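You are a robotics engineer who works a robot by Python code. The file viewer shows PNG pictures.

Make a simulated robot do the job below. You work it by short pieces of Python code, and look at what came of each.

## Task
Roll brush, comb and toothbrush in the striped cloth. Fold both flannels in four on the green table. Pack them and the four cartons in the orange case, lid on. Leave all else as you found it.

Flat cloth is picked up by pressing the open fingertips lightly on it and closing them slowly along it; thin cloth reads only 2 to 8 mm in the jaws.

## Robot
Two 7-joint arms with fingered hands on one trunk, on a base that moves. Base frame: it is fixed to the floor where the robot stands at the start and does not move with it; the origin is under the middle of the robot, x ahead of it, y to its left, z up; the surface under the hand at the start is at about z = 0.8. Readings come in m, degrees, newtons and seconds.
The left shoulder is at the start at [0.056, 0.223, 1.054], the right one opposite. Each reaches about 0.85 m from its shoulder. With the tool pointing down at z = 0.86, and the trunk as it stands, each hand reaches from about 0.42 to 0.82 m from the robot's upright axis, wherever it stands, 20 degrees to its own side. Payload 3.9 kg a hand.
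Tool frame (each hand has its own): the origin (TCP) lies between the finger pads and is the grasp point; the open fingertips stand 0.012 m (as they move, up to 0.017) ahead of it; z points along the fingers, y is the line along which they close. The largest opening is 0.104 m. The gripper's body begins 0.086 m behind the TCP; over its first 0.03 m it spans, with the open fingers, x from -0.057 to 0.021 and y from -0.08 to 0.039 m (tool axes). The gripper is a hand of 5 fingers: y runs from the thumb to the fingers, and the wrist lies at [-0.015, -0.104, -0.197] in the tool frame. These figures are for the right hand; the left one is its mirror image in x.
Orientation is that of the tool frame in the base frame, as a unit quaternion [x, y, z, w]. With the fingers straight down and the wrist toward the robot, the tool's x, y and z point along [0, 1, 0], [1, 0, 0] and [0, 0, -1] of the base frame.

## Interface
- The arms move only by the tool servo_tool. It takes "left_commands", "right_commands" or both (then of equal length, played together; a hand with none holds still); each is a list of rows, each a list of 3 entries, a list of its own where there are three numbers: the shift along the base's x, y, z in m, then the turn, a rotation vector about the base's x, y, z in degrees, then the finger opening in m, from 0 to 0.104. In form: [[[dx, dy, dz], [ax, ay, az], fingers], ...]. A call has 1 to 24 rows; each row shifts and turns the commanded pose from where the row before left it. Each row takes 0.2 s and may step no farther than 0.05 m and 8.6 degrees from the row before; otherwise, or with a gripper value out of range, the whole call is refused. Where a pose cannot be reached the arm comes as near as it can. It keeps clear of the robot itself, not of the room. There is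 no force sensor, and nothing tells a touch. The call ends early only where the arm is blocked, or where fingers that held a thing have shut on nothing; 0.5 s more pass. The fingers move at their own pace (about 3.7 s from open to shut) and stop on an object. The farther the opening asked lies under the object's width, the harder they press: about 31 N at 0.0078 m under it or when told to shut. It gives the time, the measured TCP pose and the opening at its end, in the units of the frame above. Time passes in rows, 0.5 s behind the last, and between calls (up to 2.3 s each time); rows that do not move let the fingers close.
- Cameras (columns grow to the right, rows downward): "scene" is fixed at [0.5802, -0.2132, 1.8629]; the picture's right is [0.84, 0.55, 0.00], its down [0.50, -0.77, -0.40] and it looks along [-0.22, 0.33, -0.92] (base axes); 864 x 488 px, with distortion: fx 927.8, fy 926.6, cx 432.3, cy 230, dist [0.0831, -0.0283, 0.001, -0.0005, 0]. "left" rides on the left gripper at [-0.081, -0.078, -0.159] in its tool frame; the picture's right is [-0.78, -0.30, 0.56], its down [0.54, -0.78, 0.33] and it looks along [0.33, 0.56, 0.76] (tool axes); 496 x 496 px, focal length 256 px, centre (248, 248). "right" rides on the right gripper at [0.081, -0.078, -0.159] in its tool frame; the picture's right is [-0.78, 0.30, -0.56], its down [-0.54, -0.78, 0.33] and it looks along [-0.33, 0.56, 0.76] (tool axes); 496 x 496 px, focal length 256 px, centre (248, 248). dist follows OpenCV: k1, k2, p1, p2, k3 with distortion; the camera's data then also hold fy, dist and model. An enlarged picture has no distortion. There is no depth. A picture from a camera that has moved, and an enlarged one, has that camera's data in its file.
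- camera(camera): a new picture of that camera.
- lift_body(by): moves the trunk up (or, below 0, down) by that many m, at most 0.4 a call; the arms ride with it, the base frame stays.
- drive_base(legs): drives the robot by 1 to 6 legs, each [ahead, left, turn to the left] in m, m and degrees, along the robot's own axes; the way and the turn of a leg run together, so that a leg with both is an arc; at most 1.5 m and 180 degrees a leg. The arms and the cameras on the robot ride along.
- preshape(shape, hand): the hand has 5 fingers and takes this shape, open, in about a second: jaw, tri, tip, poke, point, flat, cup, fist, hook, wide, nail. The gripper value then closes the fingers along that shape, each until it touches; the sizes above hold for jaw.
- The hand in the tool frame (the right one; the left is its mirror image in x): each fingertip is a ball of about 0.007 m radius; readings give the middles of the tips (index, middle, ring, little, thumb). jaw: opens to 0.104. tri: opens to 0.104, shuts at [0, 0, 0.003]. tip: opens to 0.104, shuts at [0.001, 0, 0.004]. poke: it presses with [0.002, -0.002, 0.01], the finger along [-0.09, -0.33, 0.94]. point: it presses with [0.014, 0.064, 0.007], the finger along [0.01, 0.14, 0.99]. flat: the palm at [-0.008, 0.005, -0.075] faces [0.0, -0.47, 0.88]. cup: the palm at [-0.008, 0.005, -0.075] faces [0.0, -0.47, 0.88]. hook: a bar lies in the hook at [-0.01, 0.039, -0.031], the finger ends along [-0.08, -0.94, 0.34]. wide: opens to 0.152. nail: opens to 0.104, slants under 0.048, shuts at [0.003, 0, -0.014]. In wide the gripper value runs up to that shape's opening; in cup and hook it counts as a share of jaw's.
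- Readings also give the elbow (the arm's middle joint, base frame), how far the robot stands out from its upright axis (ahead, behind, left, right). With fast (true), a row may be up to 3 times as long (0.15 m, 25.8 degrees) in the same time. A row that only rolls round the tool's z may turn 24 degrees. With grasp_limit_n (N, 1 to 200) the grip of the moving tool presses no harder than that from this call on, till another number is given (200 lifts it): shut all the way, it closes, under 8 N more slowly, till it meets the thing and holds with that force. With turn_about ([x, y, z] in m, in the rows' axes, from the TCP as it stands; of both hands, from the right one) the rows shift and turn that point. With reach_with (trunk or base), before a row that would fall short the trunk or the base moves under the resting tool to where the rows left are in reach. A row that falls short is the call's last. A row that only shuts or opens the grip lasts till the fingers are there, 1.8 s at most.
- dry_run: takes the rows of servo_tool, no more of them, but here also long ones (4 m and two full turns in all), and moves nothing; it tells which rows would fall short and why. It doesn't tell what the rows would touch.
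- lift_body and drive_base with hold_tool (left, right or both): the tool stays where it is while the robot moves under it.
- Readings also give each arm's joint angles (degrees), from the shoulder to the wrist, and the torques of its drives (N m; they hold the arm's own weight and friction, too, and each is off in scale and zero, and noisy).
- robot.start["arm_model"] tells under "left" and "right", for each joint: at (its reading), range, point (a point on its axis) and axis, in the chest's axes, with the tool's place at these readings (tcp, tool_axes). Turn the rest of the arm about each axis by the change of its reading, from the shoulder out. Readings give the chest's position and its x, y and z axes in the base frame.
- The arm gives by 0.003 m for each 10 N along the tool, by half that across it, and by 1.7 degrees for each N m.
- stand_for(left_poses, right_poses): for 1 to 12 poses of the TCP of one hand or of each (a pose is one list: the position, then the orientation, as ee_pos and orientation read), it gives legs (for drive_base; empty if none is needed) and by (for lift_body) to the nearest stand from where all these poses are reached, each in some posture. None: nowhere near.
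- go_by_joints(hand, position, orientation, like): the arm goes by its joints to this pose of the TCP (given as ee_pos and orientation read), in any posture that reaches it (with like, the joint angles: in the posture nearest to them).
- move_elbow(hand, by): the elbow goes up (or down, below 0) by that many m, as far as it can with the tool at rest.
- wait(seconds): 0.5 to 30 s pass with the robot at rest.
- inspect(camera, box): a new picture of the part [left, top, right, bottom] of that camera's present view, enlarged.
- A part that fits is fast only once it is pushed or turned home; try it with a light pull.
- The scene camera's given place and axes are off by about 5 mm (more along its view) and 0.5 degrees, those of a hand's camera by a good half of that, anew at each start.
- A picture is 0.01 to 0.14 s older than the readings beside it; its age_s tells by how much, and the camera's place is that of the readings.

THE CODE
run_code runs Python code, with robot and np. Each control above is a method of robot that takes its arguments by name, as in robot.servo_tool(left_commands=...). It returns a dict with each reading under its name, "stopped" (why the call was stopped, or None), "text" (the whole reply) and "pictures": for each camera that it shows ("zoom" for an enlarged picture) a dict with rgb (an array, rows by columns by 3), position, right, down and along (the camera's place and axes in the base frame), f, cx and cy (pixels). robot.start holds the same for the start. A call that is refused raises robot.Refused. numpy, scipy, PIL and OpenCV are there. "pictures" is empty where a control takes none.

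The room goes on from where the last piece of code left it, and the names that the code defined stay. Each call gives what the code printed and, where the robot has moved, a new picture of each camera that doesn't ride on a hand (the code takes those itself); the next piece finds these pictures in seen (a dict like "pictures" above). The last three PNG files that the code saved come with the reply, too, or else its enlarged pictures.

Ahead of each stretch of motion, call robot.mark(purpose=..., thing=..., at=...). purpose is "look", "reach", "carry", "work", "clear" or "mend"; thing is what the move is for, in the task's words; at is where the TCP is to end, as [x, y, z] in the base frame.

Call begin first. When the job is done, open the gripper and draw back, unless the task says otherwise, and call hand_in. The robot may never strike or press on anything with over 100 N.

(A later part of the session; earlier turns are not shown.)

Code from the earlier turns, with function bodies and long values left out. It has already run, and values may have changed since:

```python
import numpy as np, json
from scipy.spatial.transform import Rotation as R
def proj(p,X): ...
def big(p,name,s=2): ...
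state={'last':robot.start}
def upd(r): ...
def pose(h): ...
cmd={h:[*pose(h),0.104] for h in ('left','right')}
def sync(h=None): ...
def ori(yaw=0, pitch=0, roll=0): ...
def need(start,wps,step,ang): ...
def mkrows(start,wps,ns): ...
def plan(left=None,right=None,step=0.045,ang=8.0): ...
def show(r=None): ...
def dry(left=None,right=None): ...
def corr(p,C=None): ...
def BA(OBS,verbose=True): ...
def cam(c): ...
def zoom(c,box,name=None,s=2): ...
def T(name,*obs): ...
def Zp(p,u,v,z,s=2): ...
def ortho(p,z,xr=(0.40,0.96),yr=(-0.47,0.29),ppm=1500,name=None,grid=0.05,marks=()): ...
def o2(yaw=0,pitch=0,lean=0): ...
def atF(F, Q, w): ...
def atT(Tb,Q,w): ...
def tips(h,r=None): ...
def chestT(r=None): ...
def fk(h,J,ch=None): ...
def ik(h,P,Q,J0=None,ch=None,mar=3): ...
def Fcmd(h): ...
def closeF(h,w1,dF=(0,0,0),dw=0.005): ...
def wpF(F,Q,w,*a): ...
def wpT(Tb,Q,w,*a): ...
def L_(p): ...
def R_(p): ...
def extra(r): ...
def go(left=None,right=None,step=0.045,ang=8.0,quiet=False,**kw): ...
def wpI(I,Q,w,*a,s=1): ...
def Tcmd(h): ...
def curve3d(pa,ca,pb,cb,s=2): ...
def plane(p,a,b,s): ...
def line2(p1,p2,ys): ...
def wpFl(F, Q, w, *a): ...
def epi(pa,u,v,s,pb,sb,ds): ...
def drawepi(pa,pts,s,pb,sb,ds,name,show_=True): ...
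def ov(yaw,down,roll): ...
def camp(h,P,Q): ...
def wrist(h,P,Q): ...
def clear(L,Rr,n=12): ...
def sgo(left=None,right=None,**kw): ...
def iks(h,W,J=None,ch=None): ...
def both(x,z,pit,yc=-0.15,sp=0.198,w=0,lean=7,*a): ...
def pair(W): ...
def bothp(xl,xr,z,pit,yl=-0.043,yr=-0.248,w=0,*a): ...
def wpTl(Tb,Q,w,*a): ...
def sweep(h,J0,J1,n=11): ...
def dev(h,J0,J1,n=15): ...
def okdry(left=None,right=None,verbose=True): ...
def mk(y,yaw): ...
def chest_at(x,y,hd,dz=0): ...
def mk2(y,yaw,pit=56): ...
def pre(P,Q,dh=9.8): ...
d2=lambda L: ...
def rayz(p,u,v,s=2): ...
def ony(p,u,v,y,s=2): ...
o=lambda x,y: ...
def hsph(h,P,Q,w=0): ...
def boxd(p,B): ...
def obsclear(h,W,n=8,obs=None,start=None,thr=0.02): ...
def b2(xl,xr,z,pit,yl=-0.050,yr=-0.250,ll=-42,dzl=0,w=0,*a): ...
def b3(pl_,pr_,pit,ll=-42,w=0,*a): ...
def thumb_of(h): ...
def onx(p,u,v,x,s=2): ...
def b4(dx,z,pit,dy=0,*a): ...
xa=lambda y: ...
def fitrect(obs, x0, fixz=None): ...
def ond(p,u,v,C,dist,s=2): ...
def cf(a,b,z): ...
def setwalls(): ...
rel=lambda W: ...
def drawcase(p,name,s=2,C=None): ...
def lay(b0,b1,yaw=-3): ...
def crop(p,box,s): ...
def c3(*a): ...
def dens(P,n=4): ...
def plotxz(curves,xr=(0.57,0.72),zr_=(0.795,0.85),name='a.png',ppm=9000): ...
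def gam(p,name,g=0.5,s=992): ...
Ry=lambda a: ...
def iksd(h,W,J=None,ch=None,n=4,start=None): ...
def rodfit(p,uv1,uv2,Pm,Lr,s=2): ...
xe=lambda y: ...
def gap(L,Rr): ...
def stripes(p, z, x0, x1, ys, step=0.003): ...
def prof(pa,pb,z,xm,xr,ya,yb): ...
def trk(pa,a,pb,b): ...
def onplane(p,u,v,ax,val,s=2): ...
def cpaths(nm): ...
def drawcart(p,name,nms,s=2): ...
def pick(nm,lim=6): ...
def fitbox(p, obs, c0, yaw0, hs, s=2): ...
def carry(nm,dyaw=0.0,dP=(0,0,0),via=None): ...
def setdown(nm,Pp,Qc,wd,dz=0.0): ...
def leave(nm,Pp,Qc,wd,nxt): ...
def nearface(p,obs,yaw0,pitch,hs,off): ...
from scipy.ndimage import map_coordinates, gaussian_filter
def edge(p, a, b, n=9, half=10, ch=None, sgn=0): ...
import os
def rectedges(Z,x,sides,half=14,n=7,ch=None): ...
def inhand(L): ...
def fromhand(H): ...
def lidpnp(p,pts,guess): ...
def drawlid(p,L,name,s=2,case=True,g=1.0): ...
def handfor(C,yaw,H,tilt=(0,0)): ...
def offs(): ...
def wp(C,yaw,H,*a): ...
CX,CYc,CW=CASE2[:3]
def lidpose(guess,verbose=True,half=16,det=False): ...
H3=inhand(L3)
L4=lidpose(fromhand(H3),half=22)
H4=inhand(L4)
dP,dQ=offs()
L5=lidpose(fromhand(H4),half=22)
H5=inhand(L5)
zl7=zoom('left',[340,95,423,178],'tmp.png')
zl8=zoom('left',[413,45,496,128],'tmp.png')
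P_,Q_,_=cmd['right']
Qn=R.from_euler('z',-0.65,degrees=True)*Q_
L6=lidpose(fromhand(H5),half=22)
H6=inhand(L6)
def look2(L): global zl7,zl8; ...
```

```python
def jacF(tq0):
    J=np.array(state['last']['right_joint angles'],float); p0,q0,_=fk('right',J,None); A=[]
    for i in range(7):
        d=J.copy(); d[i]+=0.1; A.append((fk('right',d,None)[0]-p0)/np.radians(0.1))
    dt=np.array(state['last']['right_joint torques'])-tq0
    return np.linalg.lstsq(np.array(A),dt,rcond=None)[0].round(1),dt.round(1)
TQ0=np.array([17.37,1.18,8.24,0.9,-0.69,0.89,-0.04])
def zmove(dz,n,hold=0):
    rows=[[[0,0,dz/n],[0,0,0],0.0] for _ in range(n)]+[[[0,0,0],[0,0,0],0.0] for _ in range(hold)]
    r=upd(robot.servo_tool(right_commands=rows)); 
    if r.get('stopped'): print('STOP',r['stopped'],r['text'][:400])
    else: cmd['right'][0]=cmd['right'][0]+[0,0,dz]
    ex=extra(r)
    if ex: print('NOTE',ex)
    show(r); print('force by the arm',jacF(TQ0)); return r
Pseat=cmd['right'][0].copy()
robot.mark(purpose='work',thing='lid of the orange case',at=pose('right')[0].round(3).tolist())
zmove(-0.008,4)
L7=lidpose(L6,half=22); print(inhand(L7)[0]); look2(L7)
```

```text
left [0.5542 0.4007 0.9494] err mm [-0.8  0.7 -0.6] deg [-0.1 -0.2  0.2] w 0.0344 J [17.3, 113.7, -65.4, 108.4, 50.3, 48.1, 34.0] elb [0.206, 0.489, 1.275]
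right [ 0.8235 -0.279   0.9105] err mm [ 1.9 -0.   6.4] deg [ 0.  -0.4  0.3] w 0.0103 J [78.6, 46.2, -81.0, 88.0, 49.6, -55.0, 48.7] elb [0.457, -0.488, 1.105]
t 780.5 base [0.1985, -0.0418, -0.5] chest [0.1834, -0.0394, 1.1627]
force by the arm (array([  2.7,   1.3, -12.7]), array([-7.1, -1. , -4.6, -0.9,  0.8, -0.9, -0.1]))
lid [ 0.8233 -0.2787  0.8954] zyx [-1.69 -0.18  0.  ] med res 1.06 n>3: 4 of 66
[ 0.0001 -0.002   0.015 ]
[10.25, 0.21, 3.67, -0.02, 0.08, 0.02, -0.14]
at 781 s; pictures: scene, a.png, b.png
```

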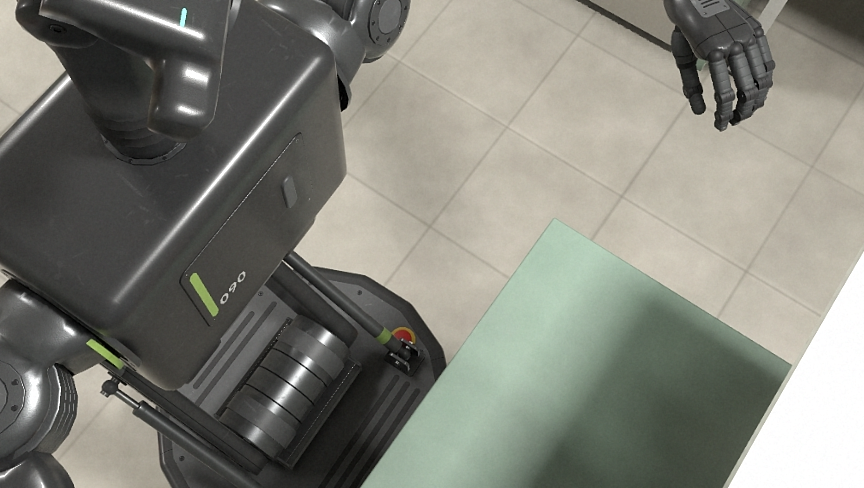

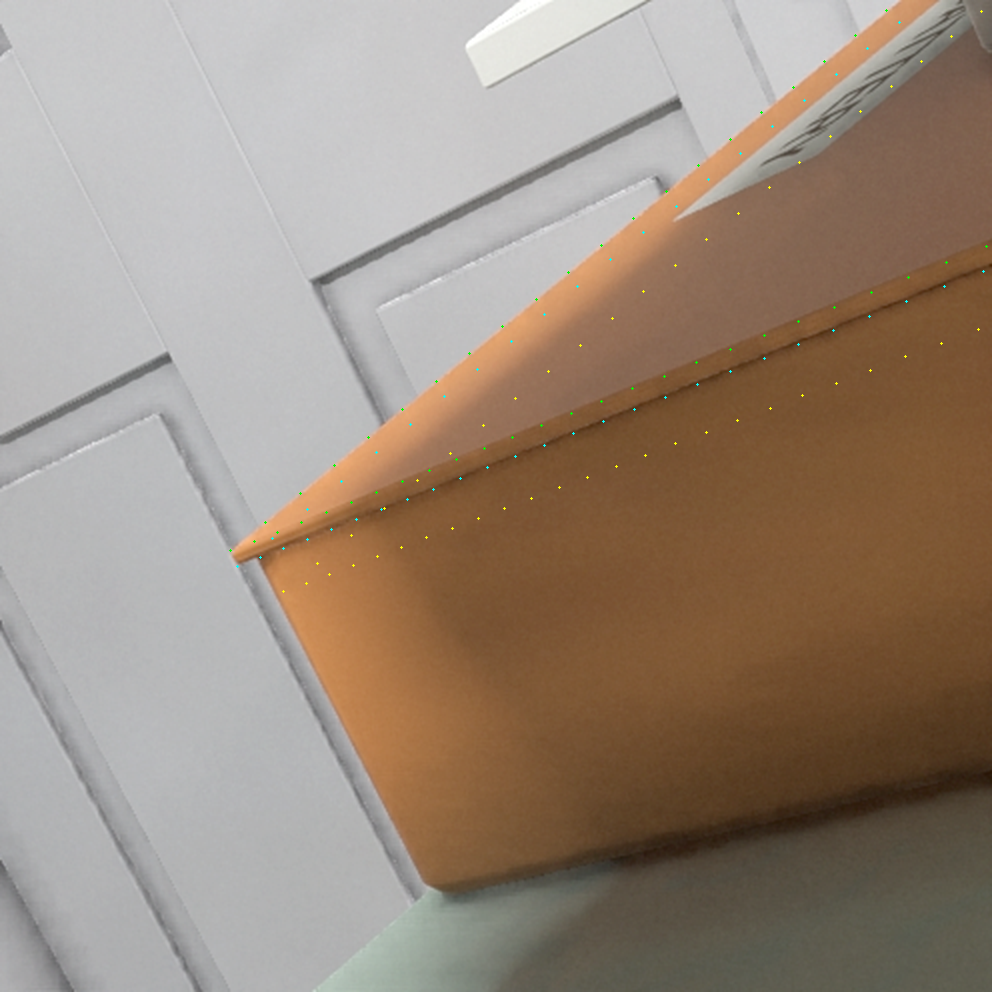

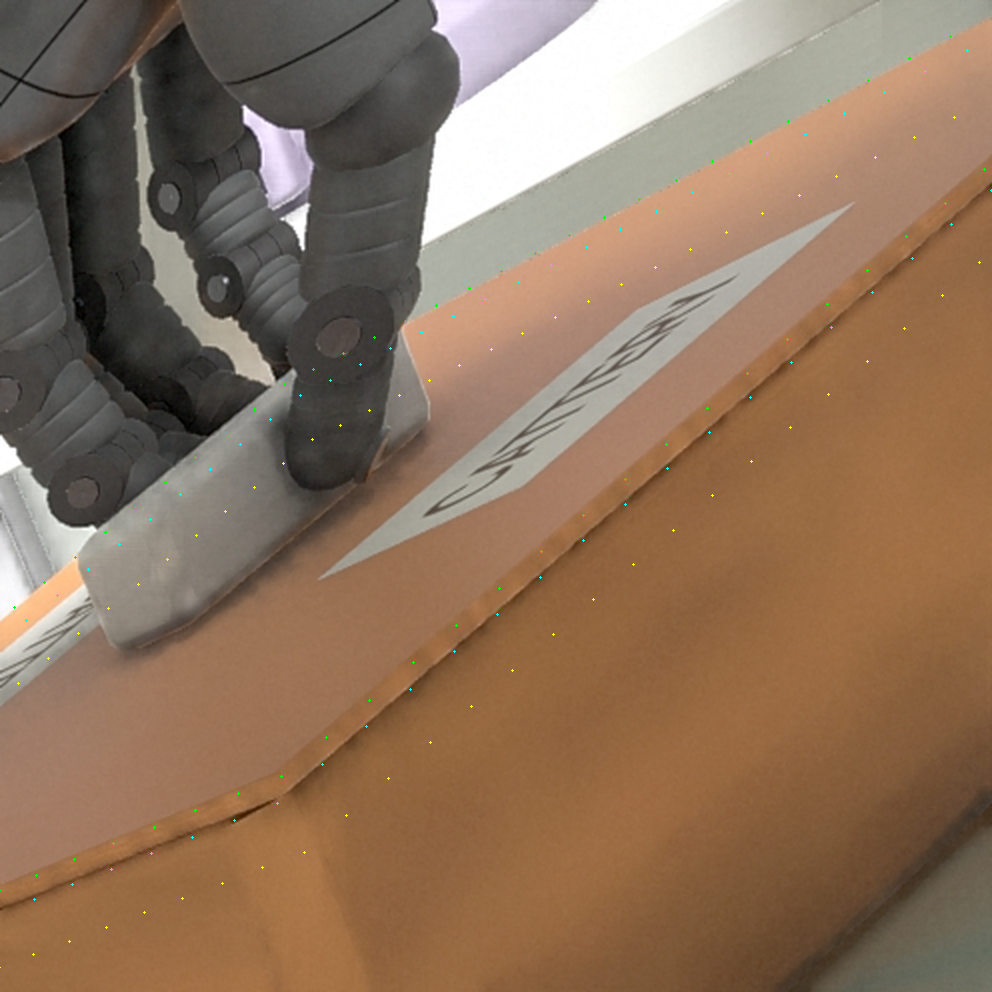

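```python
zmove(-0.009,4)
L7=lidpose(L7,half=22); print(inhand(L7)[0]); look2(L7); print(tips('right'))
```

```text
left [0.553  0.4007 0.95  ] err mm [-2.   0.7  0. ] deg [-0.1 -0.3  0.1] w 0.0344 J [17.4, 113.7, -65.4, 108.5, 50.3, 48.0, 34.0] elb [0.206, 0.489, 1.275]
right [ 0.8236 -0.2787  0.9097] err mm [ 2.   0.3 14.6] deg [ 0.1 -0.9  0.3] w 0.0106 J [78.2, 46.1, -80.9, 87.8, 48.9, -54.5, 48.9] elb [0.457, -0.487, 1.104]
t 781.5 base [0.1985, -0.0418, -0.5] chest [0.1815, -0.039, 1.1627]
force by the arm (array([  3.1,   2.6, -23. ]), array([-13.3,  -1.8,  -8.7,  -1.1,   1.5,  -1.5,  -0. ]))
lid [ 0.8235 -0.2788  0.895 ] zyx [-1.69 -0.17 -0.  ] med res 1.0 n>3: 3 of 66
[-0.0004 -0.002   0.0145]
[4.03, -0.6, -0.5, -0.23, 0.77, -0.61, -0.06]
[[ 0.8368 -0.2742  0.908 ]
 [ 0.8366 -0.2891  0.9072]
 [ 0.8369 -0.3051  0.9108]
 [ 0.8332 -0.3209  0.9221]
 [ 0.8103 -0.281   0.905 ]]
at 782 s; pictures: scene, a.png, b.png
```

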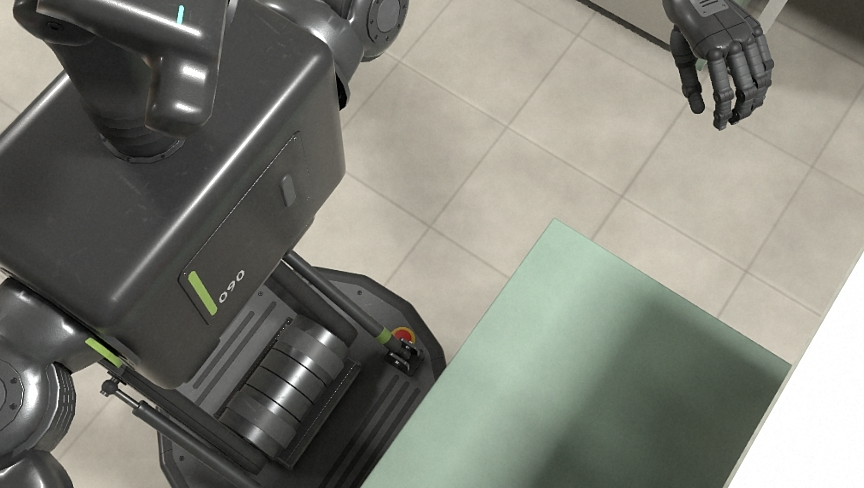

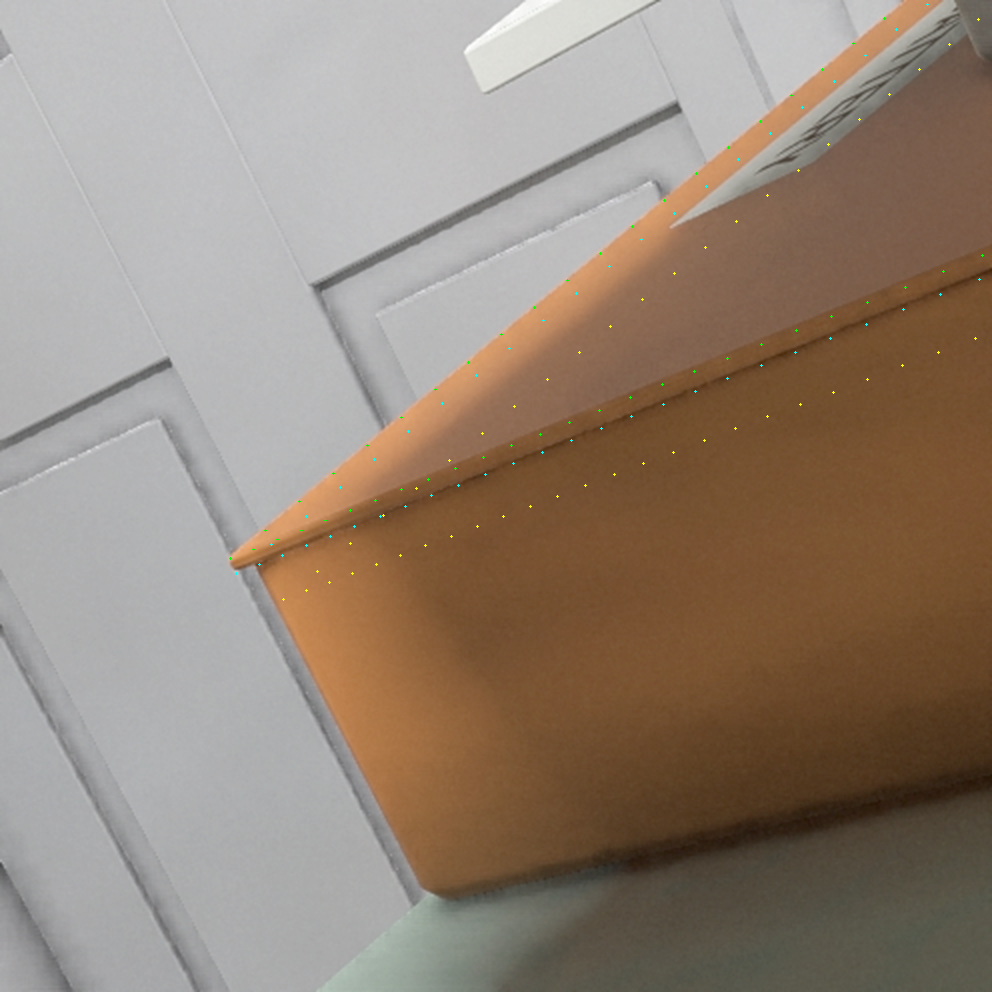

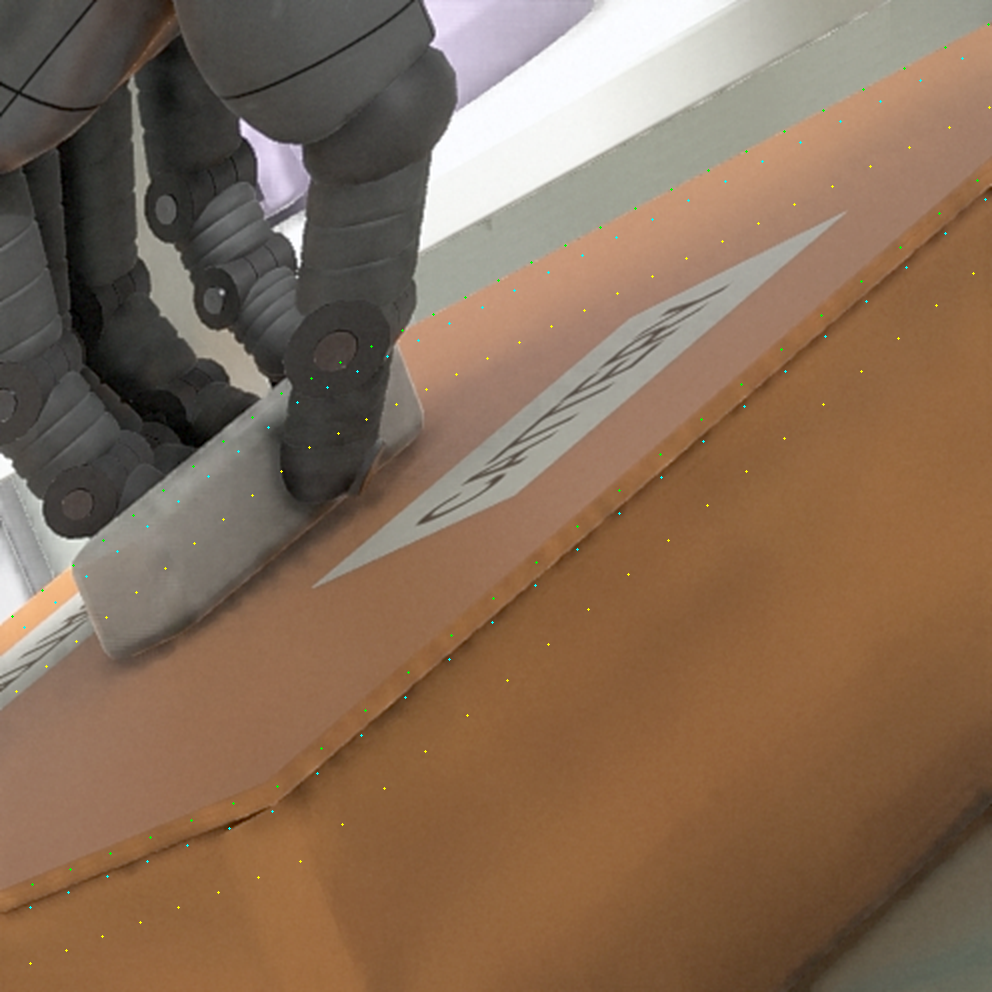

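```python
J=np.array(state['last']['right_joint angles'],float); p0,q0,_=fk('right',J,None); A=[];Aw=[]
for i in range(7):
    d=J.copy(); d[i]+=0.1; p1,q1,_=fk('right',d,None); A.append((p1-p0)/np.radians(0.1)); Aw.append((q1*q0.inv()).as_rotvec()/np.radians(0.1))
A=np.array(A); dt=np.array(state['last']['right_joint torques'])-TQ0
print(A.round(3)); F=np.linalg.lstsq(A,dt,rcond=None)[0]; print(F,dt.round(2),(A@F).round(2))
print(state['last']['chest axes'],state['last']['text'][:900])
```

```text
[[ 0.25  -0.001  0.604]
 [-0.017 -0.647  0.004]
 [ 0.178  0.064  0.426]
 [-0.183  0.39   0.068]
 [-0.118  0.134 -0.065]
 [ 0.103  0.17   0.096]
 [ 0.009  0.036  0.011]]
[  3.0625   2.5657 -22.9726] [-13.34  -1.78  -8.74  -1.13   1.46  -1.5   -0.02] [-13.11  -1.8   -9.07  -1.13   1.48  -1.45  -0.14]
[[0.9989, -0.0045, -0.0456], [0.0044, 1.0, -0.0017], [0.0456, 0.0015, 0.999]] t: 781.5
left_ee_pos: [0.553, 0.4007, 0.95]
left_orientation: [0.823, 0.463, 0.136, 0.3]
left_width: 0.0344
left_shape: jaw
left_fingertips: [[-0.0061, 0.0241, 0.0041], [0.0111, 0.0239, 0.0035], [0.0274, 0.0253, -0.0005], [0.043, 0.0272, -0.0117], [0.0001, -0.025, 0.0029]]
left_joint angles: [17.4, 113.7, -65.4, 108.5, 50.3, 48.0, 34.0]
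left_joint torques: [4.38, 9.6, 6.61, -1.7, 0.42, 1.19, -0.05]
left_elbow: [0.206, 0.489, 1.275]
right_ee_pos: [0.8236, -0.2787, 0.9097]
right_orientation: [0.688, 0.723, 0.052, 0.039]
right_width: 0.0106
right_shape: jaw
right_fingertips: [[0.0038, 0.0131, 0.0035], [-0.0111, 0.0121, 0.0039], [-0.027, 0.012, 0.0], [-0.0424, 0.0091, -0.012], [-0.0017, -0.0139, 0.0029]]
right_joint angles: [78.2, 46.1, -80.9, 87.8, 48.9, -54.5, 48.9]
right_joint torques: [4.03, -0.6, -0.5, -0.23, 0.77, -0.61, -0.06]
right_elbow: [0.457, -0.487, 1.104]
right joints allow a t
at 782 s; pictures: none, as the robot has not moved
```

```python
zmove(-0.018,6)
L7=lidpose(L7,half=22); print(inhand(L7)[0]); look2(L7); print(tips('right'))
```

```text
STOPPED: stopped in row 6 (right hand): the arm was blocked; the commanded pose is now the measured one
STOP stopped in row 6 (right hand): the arm was blocked; the commanded pose is now the measured one t: 783.0
left_ee_pos: [0.5565, 0.4003, 0.9489]
left_orientation: [0.823, 0.464, 0.134, 0.299]
left_width: 0.0344
left_shape: jaw
left_fingertips: [[-0.0061, 0.0241, 0.0041], [0.0111, 0.0239, 0.0035], [0.0274, 0.0253, -0.0005], [0.043, 0.0272, -0.0117], [0.0001, -0.025, 0.0029]]
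left_joint angles: [17.3, 113.8, -65.3, 108.5, 50.3, 47.9, 34.1]
left_joint torques: [5.7, 10.23, 5.79, -1.14, 0.57, 1.34
left [0.5565 0.4003 0.9489] err mm [ 1.5  0.3 -1.1] deg [-0.1  0.   0.2] w 0.0344 J [17.3, 113.8, -65.3, 108.5, 50.3, 47.9, 34.1] elb [0.206, 0.489, 1.275]
right [ 0.829  -0.2785  0.9094] err mm [ 7.4  0.5 14.3] deg [ 0.1 -1.4  0.7] w 0.0108 J [77.8, 46.1, -80.0, 87.9, 48.4, -54.3, 48.5] elb [0.457, -0.487, 1.102]
t 783.0 base [0.1988, -0.0417, -0.4] chest [0.1858, -0.0398, 1.1622]
force by the arm (array([ 0.2, -0.7, -6.3]), array([-3.9,  0.5, -2.5, -0.8,  0.3, -0.6, -0. ]))
lid [ 0.823  -0.2773  0.8959] zyx [-2.67 -2.38 -0.42] med res 2.58 n>3: 31 of 66
[ 0.0014 -0.0077  0.0126]
[13.49, 1.64, 5.76, 0.15, -0.34, 0.28, -0.07]
[[ 0.8423 -0.2722  0.9077]
 [ 0.8421 -0.2888  0.907 ]
 [ 0.8421 -0.3058  0.9105]
 [ 0.8382 -0.3219  0.9219]
 [ 0.8157 -0.2786  0.9047]]
at 783 s; pictures: scene, a.png, b.png
```

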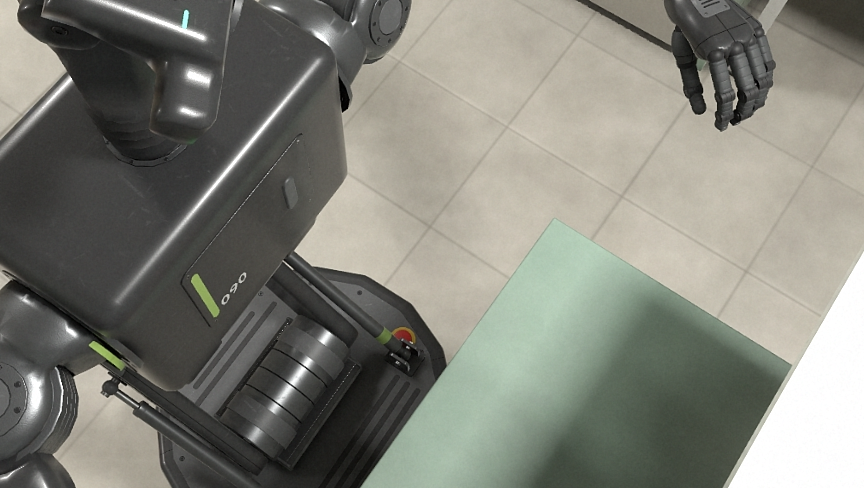

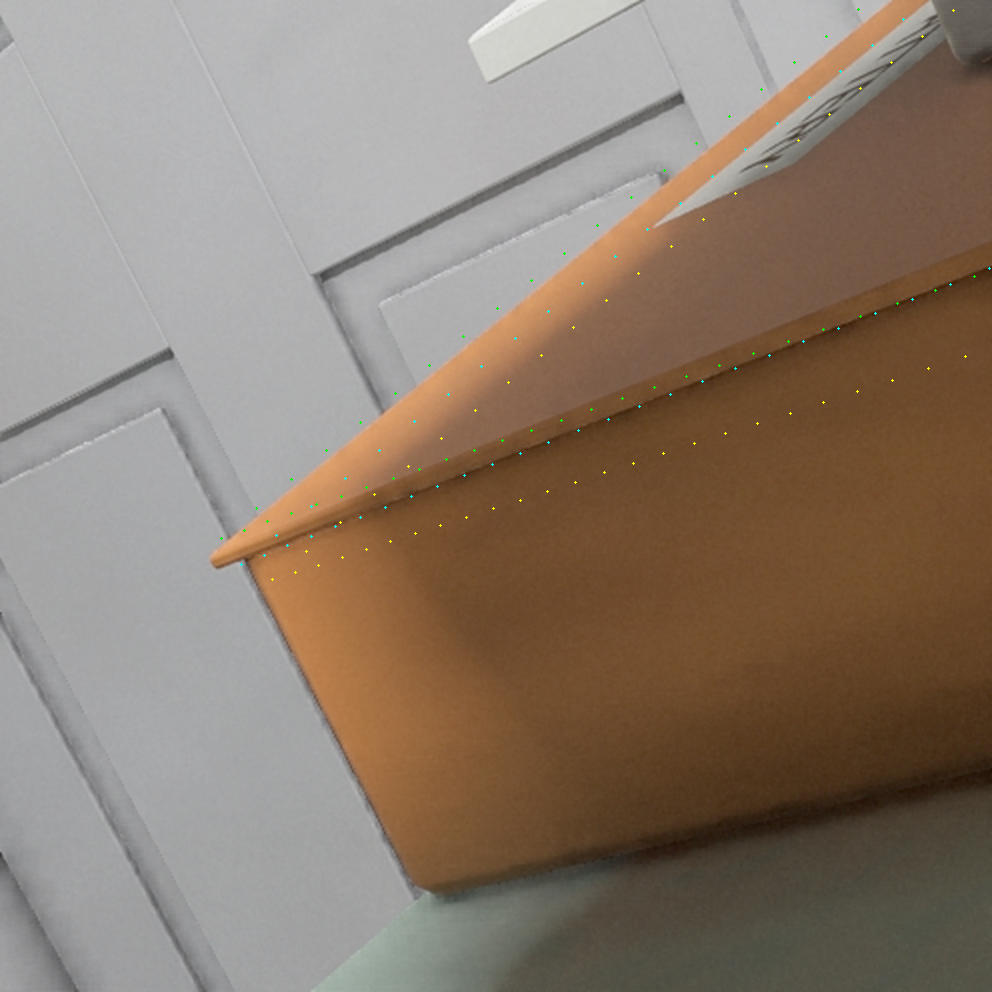

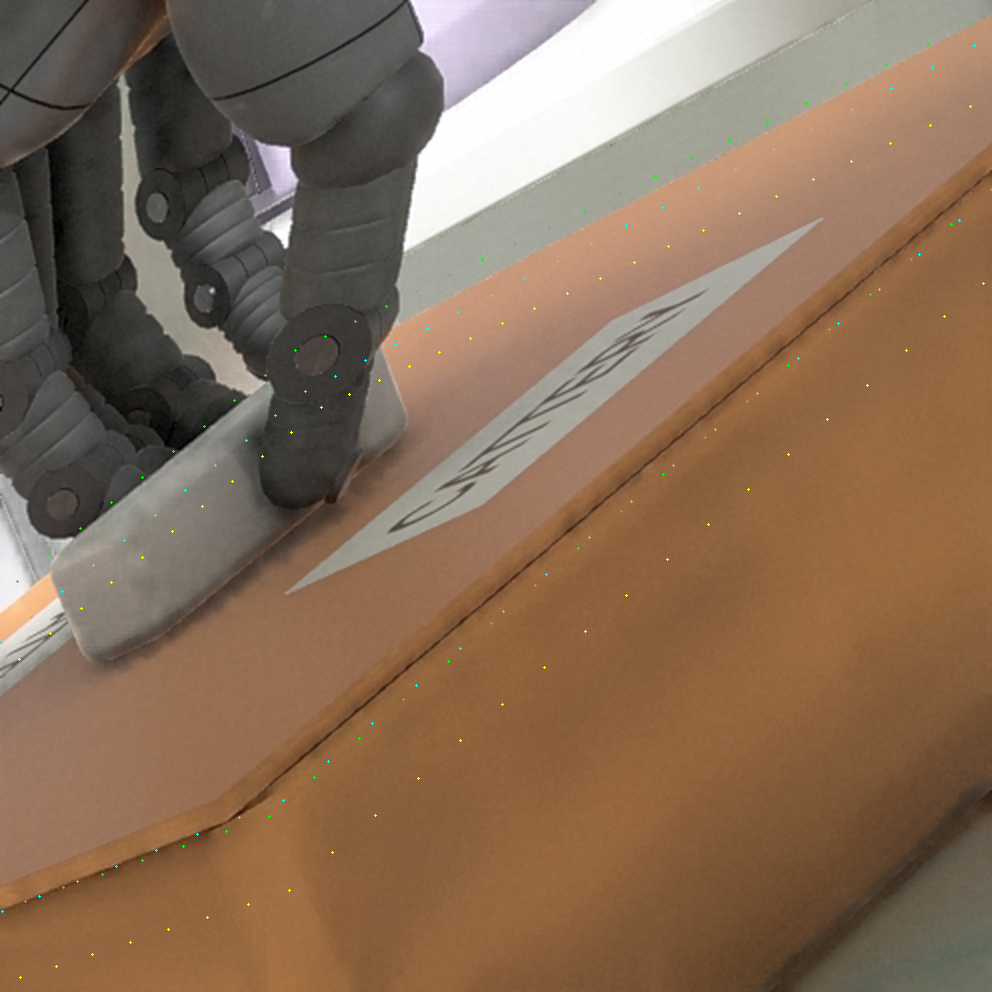

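```python
sync('right'); cmd['right'][2]=0.0
L8=lidpose(fromhand(inhand((np.array([0.829,-0.2783,0.895]),L6[1]))),half=24); L8=lidpose(L8,det=True); H8=inhand(L8); print(H8[0])
look2(L8)
pg5=cam('right'); drawlid(pg5,L8,'c.png',g=0.8)
```

```text
lid [ 0.8281 -0.2774  0.8952] zyx [-2.68 -0.14  0.02] med res 1.04 n>3: 7 of 66
lid [ 0.8281 -0.2774  0.8952] zyx [-2.68 -0.13  0.03] med res 1.08 n>3: 7 of 66
A [[0.0, 0.1652], [0.09, 0.1652]] [2.2 2.4 2.4 2.  2.2 1.1]
A [[0.0998, 0.155], [0.0998, 0.095]] [ 0.3  0.  -0.1 -0.2 -0.2 -0.1]
B [[-0.0998, 0.085], [-0.0998, 0.0]] [7.6 7.6 7.3 7.  6.4 5.5]
C [[-0.085, -0.1652], [-0.03, -0.1652]] [-0.2 -0.4 -0.5 -1.  -1.6 -1.4]
D [[0.0998, 0.09], [0.0998, 0.02]] [ 0.  -0.6 -1.  -0.7 -0.7 -0.7]
D [[0.042, 0.0501], [0.07, 0.0502]] [0.2 0.1 0.1 0.1 0.2 0.2]
D [[0.0383, 0.046], [0.0384, 0.02]] [-0.2  0.  -0.   0.2  0.3  0.3]
E [[-0.0372, 0.045], [-0.0372, 0.005]] [-2.7 -2.9 -2.8 -2.9 -3.  -3. ]
E [[-0.0725, 0.045], [-0.0724, -0.046]] [-2.4 -2.3 -2.3 -2.3 -2.4 -2.4]
E [[-0.041, 0.0497], [-0.069, 0.0497]] [1.6 1.4 1.3 1.3 1.2 1.1]
E [[-0.043, -0.0509], [-0.069, -0.0512]] [-1.2 -0.9 -0.6 -0.3 -0.2  0.1]
[ 0.0009 -0.0028  0.0139]
[13.49, 1.64, 5.76, 0.15, -0.34, 0.28, -0.07]
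at 783 s; pictures: a.png, b.png, c.png
```

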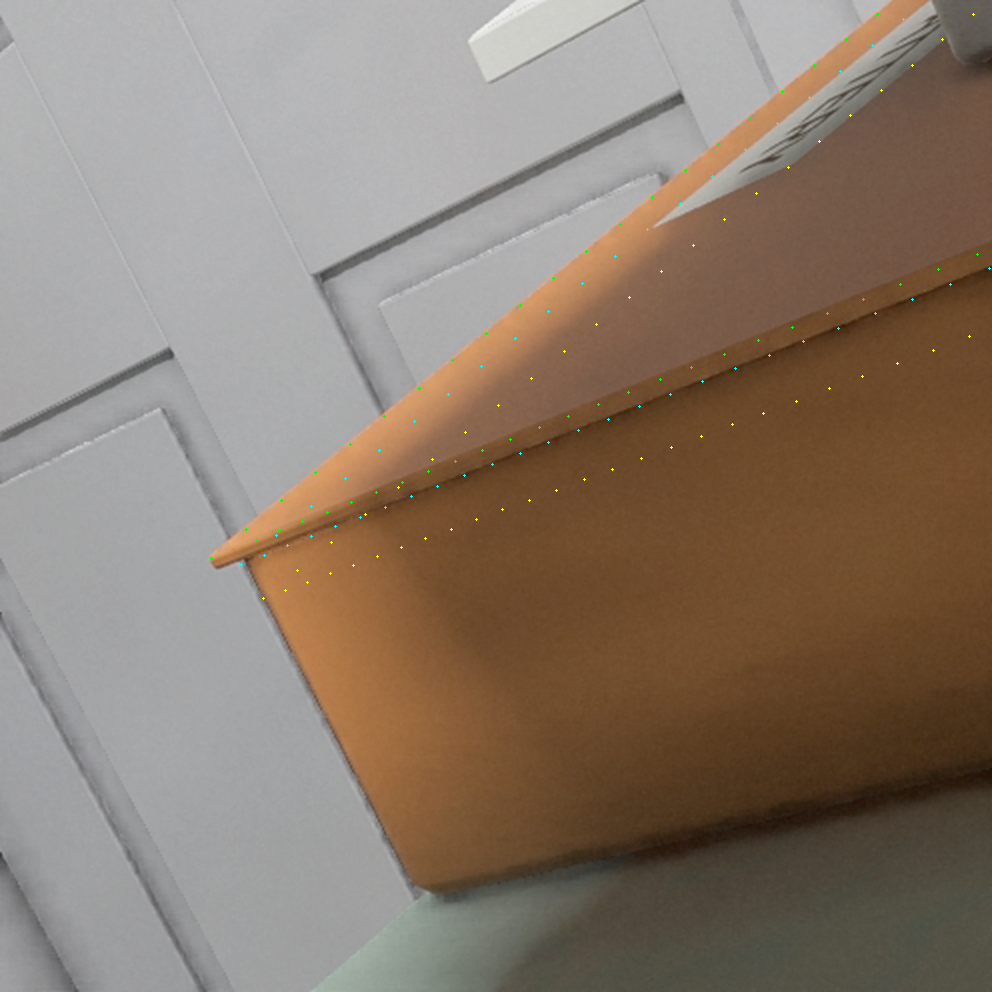

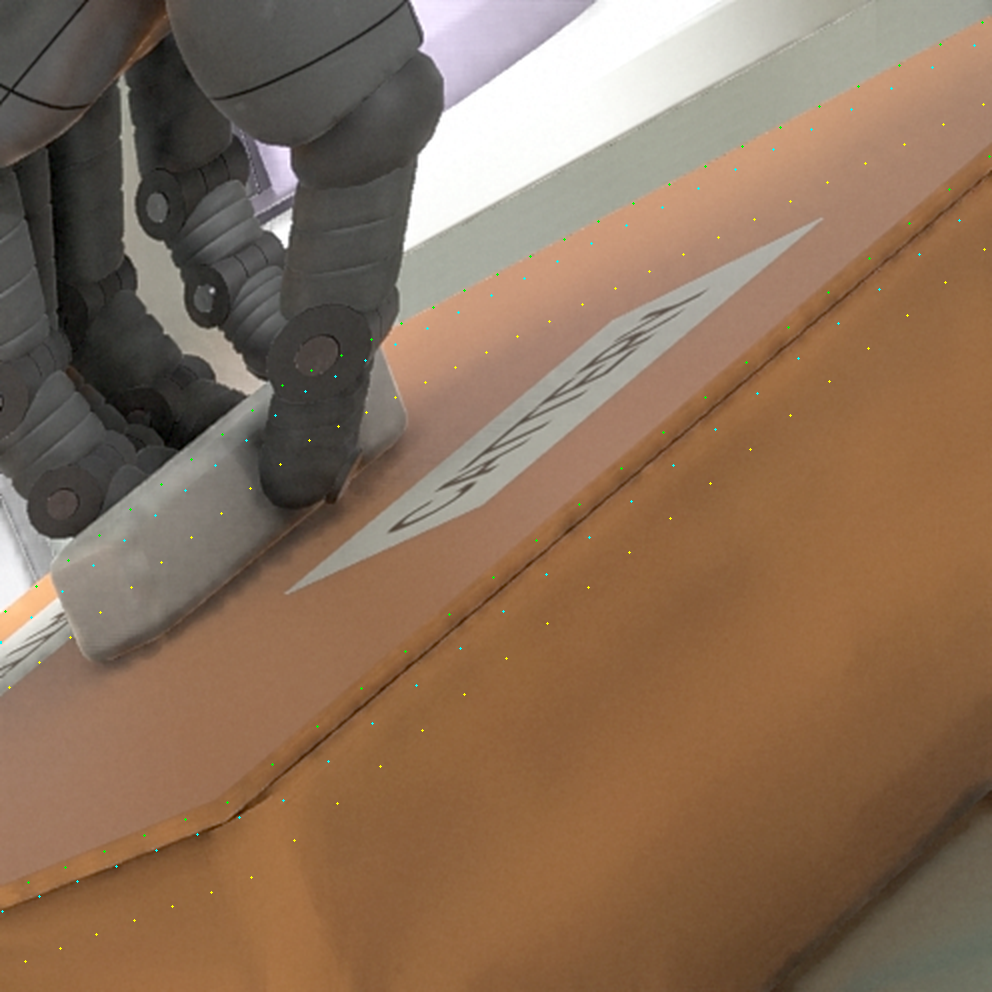

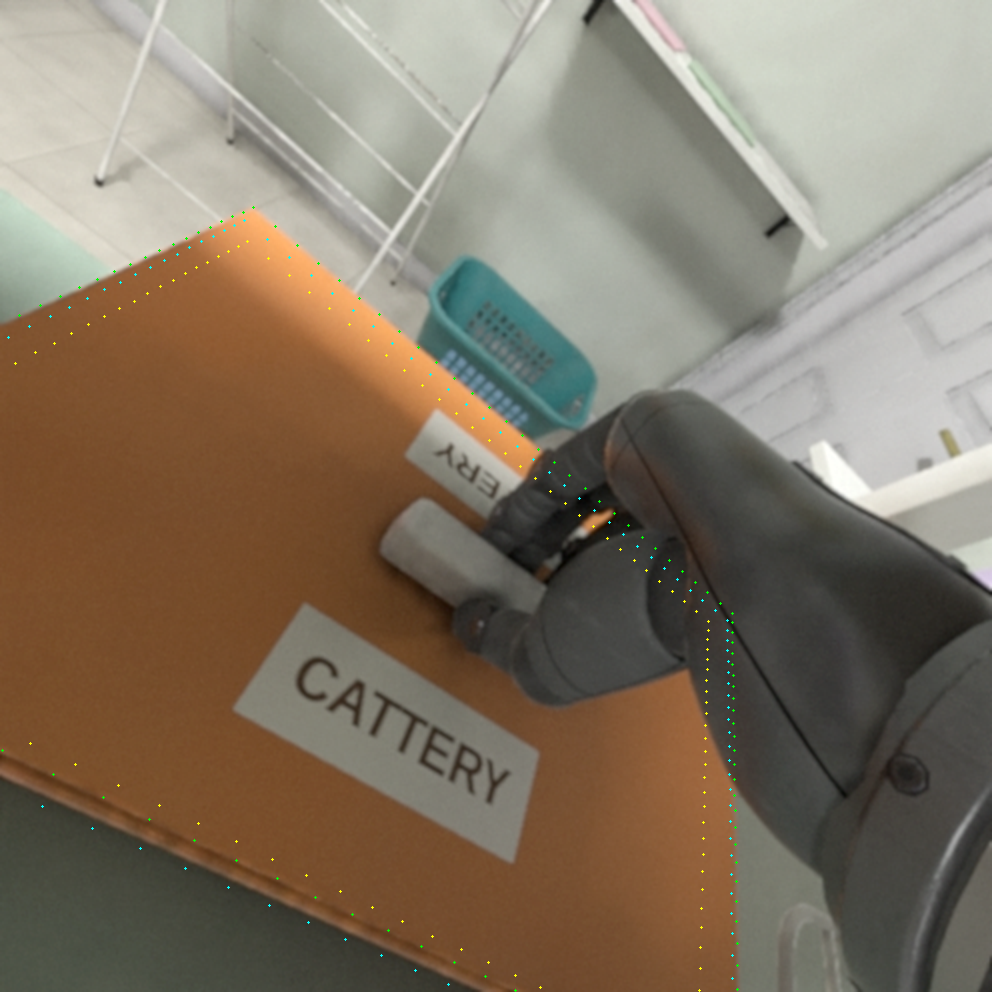

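```python
zB=zoom('right',[0,350,100,450],'a.png'); zC=zoom('right',[160,396,260,496],'b.png')
for nm,p in (('B',zB),('C',zC)):
    q=corr(p); Rq=L8[1]
    im=p['rgb'].astype(float)
    for yy in ((0.06,0.03) if nm=='B' else (-0.02,-0.035)):
        xs=np.arange(-0.107,-0.096,0.00025); X=np.array([L8[0]+Rq.apply([x,yy,-0.0037]) for x in xs]); uv=proj(q,X)-0.5
        v=[map_coordinates(im[...,0],[uv[:,1]],order=1) if False else map_coordinates(im[...,0],[uv[:,1],uv[:,0]],order=1,mode='nearest')][0]
        print(nm,yy,uv[0].round(),[(round(x*1000,1),int(a)) for x,a in zip(xs[::2],v[::2])])
```

```text
B 0.06 [216. 341.] [(np.float64(-107.0), 63), (np.float64(-106.5), 64), (np.float64(-106.0), 62), (np.float64(-105.5), 64), (np.float64(-105.0), 61), (np.float64(-104.5), 60), (np.float64(-104.0), 59), (np.float64(-103.5), 61), (np.float64(-103.0), 122), (np.float64(-102.5), 137), (np.float64(-102.0), 138), (np.float64(-101.5), 145), (np.float64(-101.0), 143), (np.float64(-100.5), 111), (np.float64(-100.0), 138), (np.float64(-99.5), 149), (np.float64(-99.0), 150), (np.float64(-98.5), 140), (np.float64(-98.0), 140), (np.float64(-97.5), 140), (np.float64(-97.0), 140), (np.float64(-96.5), 140)]
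B 0.03 [516. 474.] [(np.float64(-107.0), 63), (np.float64(-106.5), 62), (np.float64(-106.0), 59), (np.float64(-105.5), 63), (np.float64(-105.0), 58), (np.float64(-104.5), 62), (np.float64(-104.0), 61), (np.float64(-103.5), 61), (np.float64(-103.0), 60), (np.float64(-102.5), 60), (np.float64(-102.0), 60), (np.float64(-101.5), 64), (np.float64(-101.0), 124), (np.float64(-100.5), 141), (np.float64(-100.0), 144), (np.float64(-99.5), 145), (np.float64(-99.0), 151), (np.float64(-98.5), 145), (np.float64(-98.0), 128), (np.float64(-97.5), 101), (np.float64(-97.0), 132), (np.float64(-96.5), 124)]
C -0.02 [146. 434.] [(np.float64(-107.0), 53), (np.float64(-106.5), 51), (np.float64(-106.0), 50), (np.float64(-105.5), 48), (np.float64(-105.0), 48), (np.float64(-104.5), 48), (np.float64(-104.0), 48), (np.float64(-103.5), 46), (np.float64(-103.0), 78), (np.float64(-102.5), 124), (np.float64(-102.0), 121), (np.float64(-101.5), 132), (np.float64(-101.0), 131), (np.float64(-100.5), 107), (np.float64(-100.0), 93), (np.float64(-99.5), 133), (np.float64(-99.0), 126), (np.float64(-98.5), 115), (np.float64(-98.0), 114), (np.float64(-97.5), 112), (np.float64(-97.0), 114), (np.float64(-96.5), 114)]
C -0.035 [257. 483.] [(np.float64(-107.0), 51), (np.float64(-106.5), 49), (np.float64(-106.0), 51), (np.float64(-105.5), 49), (np.float64(-105.0), 49), (np.float64(-104.5), 49), (np.float64(-104.0), 48), (np.float64(-103.5), 47), (np.float64(-103.0), 60), (np.float64(-102.5), 124), (np.float64(-102.0), 114), (np.float64(-101.5), 124), (np.float64(-101.0), 119), (np.float64(-100.5), 108), (np.float64(-100.0), 99), (np.float64(-99.5), 133), (np.float64(-99.0), 128), (np.float64(-98.5), 117), (np.float64(-98.0), 114), (np.float64(-97.5), 113), (np.float64(-97.0), 114), (np.float64(-96.5), 114)]
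at 783 s; pictures: a.png, b.png
```

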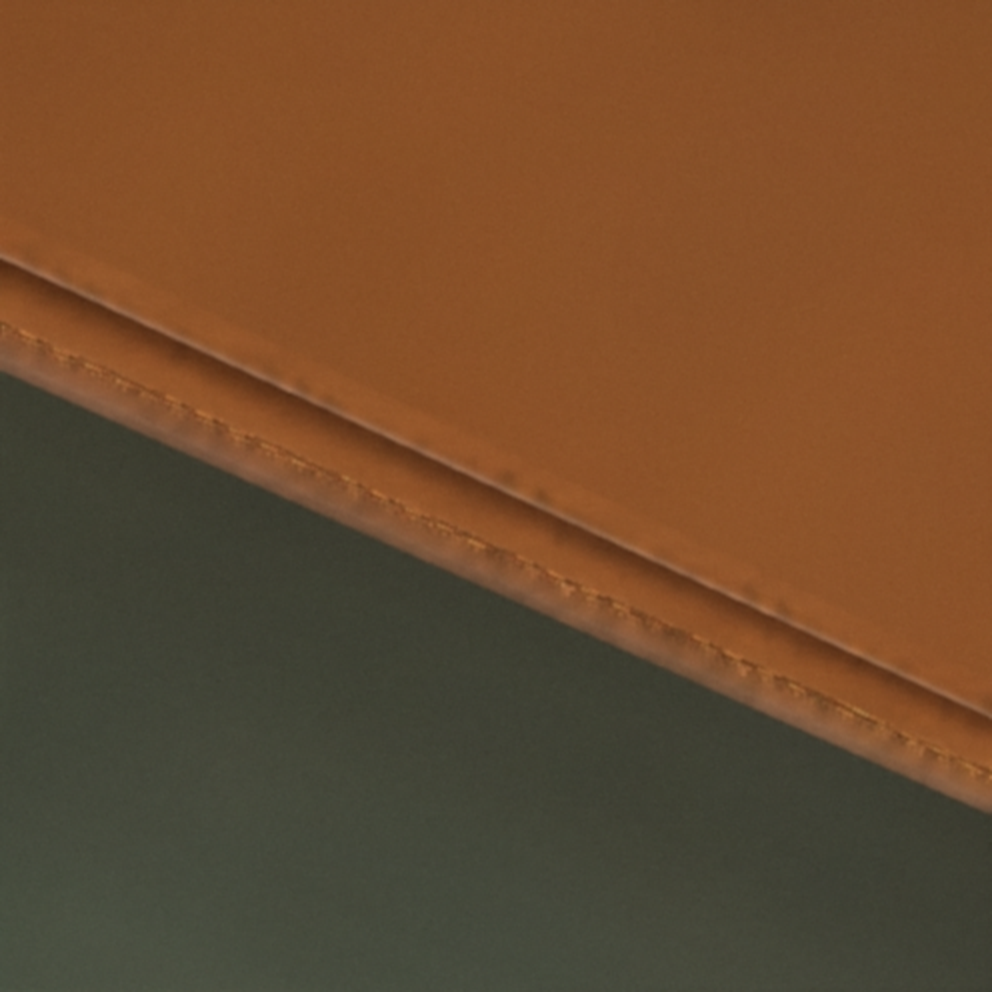

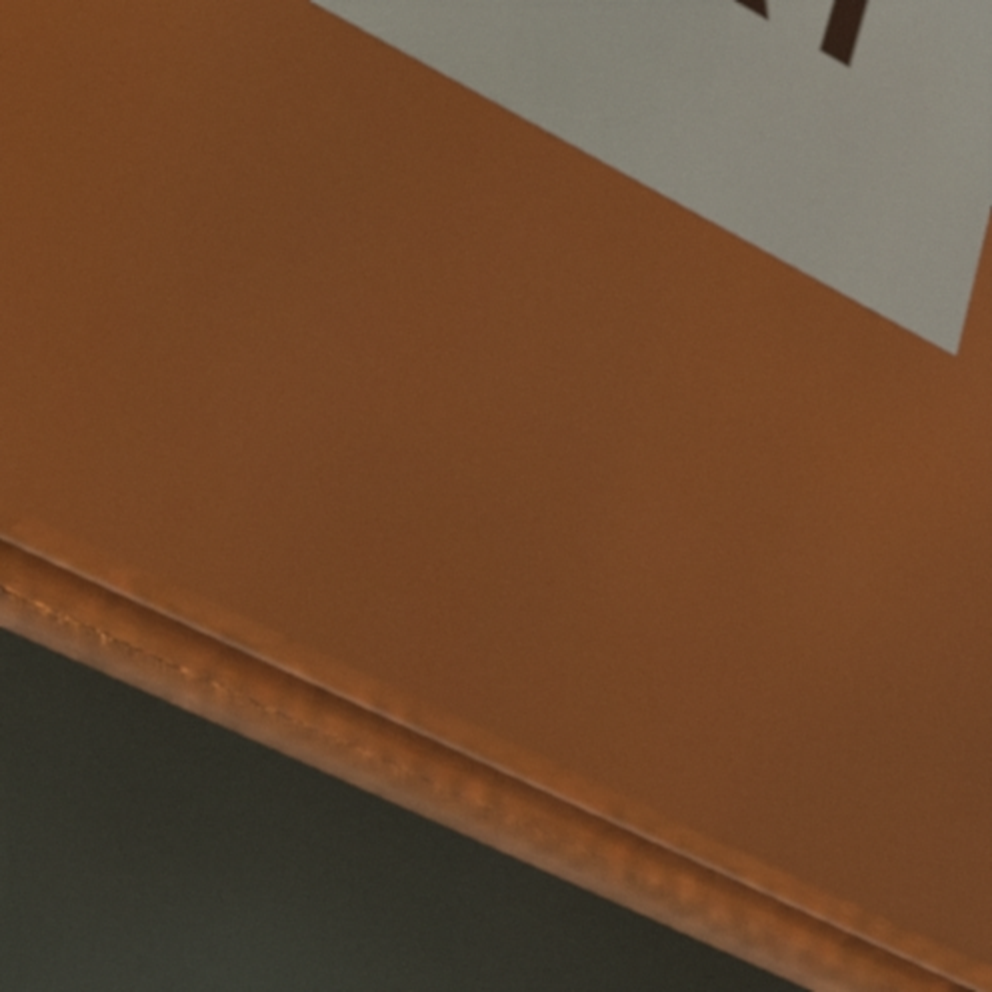

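```python
robot.mark(purpose='work',thing='lid of the orange case',at=(pose('right')[0]+[-0.002,-0.001,0.004]).round(3).tolist())
def rmove(rows,w=0.0):
    r=upd(robot.servo_tool(right_commands=[[list(map(float,d)),[0,0,0],w] for d in rows]))
    if r.get('stopped'): print('STOP',r['stopped'])
    print(pose('right')[0],'force',jacF(TQ0)); return r
rmove([(0,0,0.003),(-0.0006,-0.0003,0.0025),(-0.0008,-0.0004,0.0025)])
L9=lidpose(fromhand(H8),half=24); L9=lidpose(L9); H9=inhand(L9); print(H9[0]); look2(L9)
```

```text
[ 0.8262 -0.2799  0.9127] force (array([ 0.4,  0.5, -0.3]), array([-0.1, -0.4, -0. ,  0.1, -0. , -0.1,  0. ]))
lid [ 0.8266 -0.2791  0.8982] zyx [-3.18 -1.37 -0.24] med res 1.01 n>3: 6 of 66
lid [ 0.8266 -0.2791  0.8982] zyx [-3.18 -1.37 -0.24] med res 1.0 n>3: 6 of 66
[ 0.0005 -0.0016  0.0145]
[17.24, 0.79, 8.23, 0.98, -0.73, 0.77, -0.01]
at 785 s; pictures: scene, a.png, b.png
```

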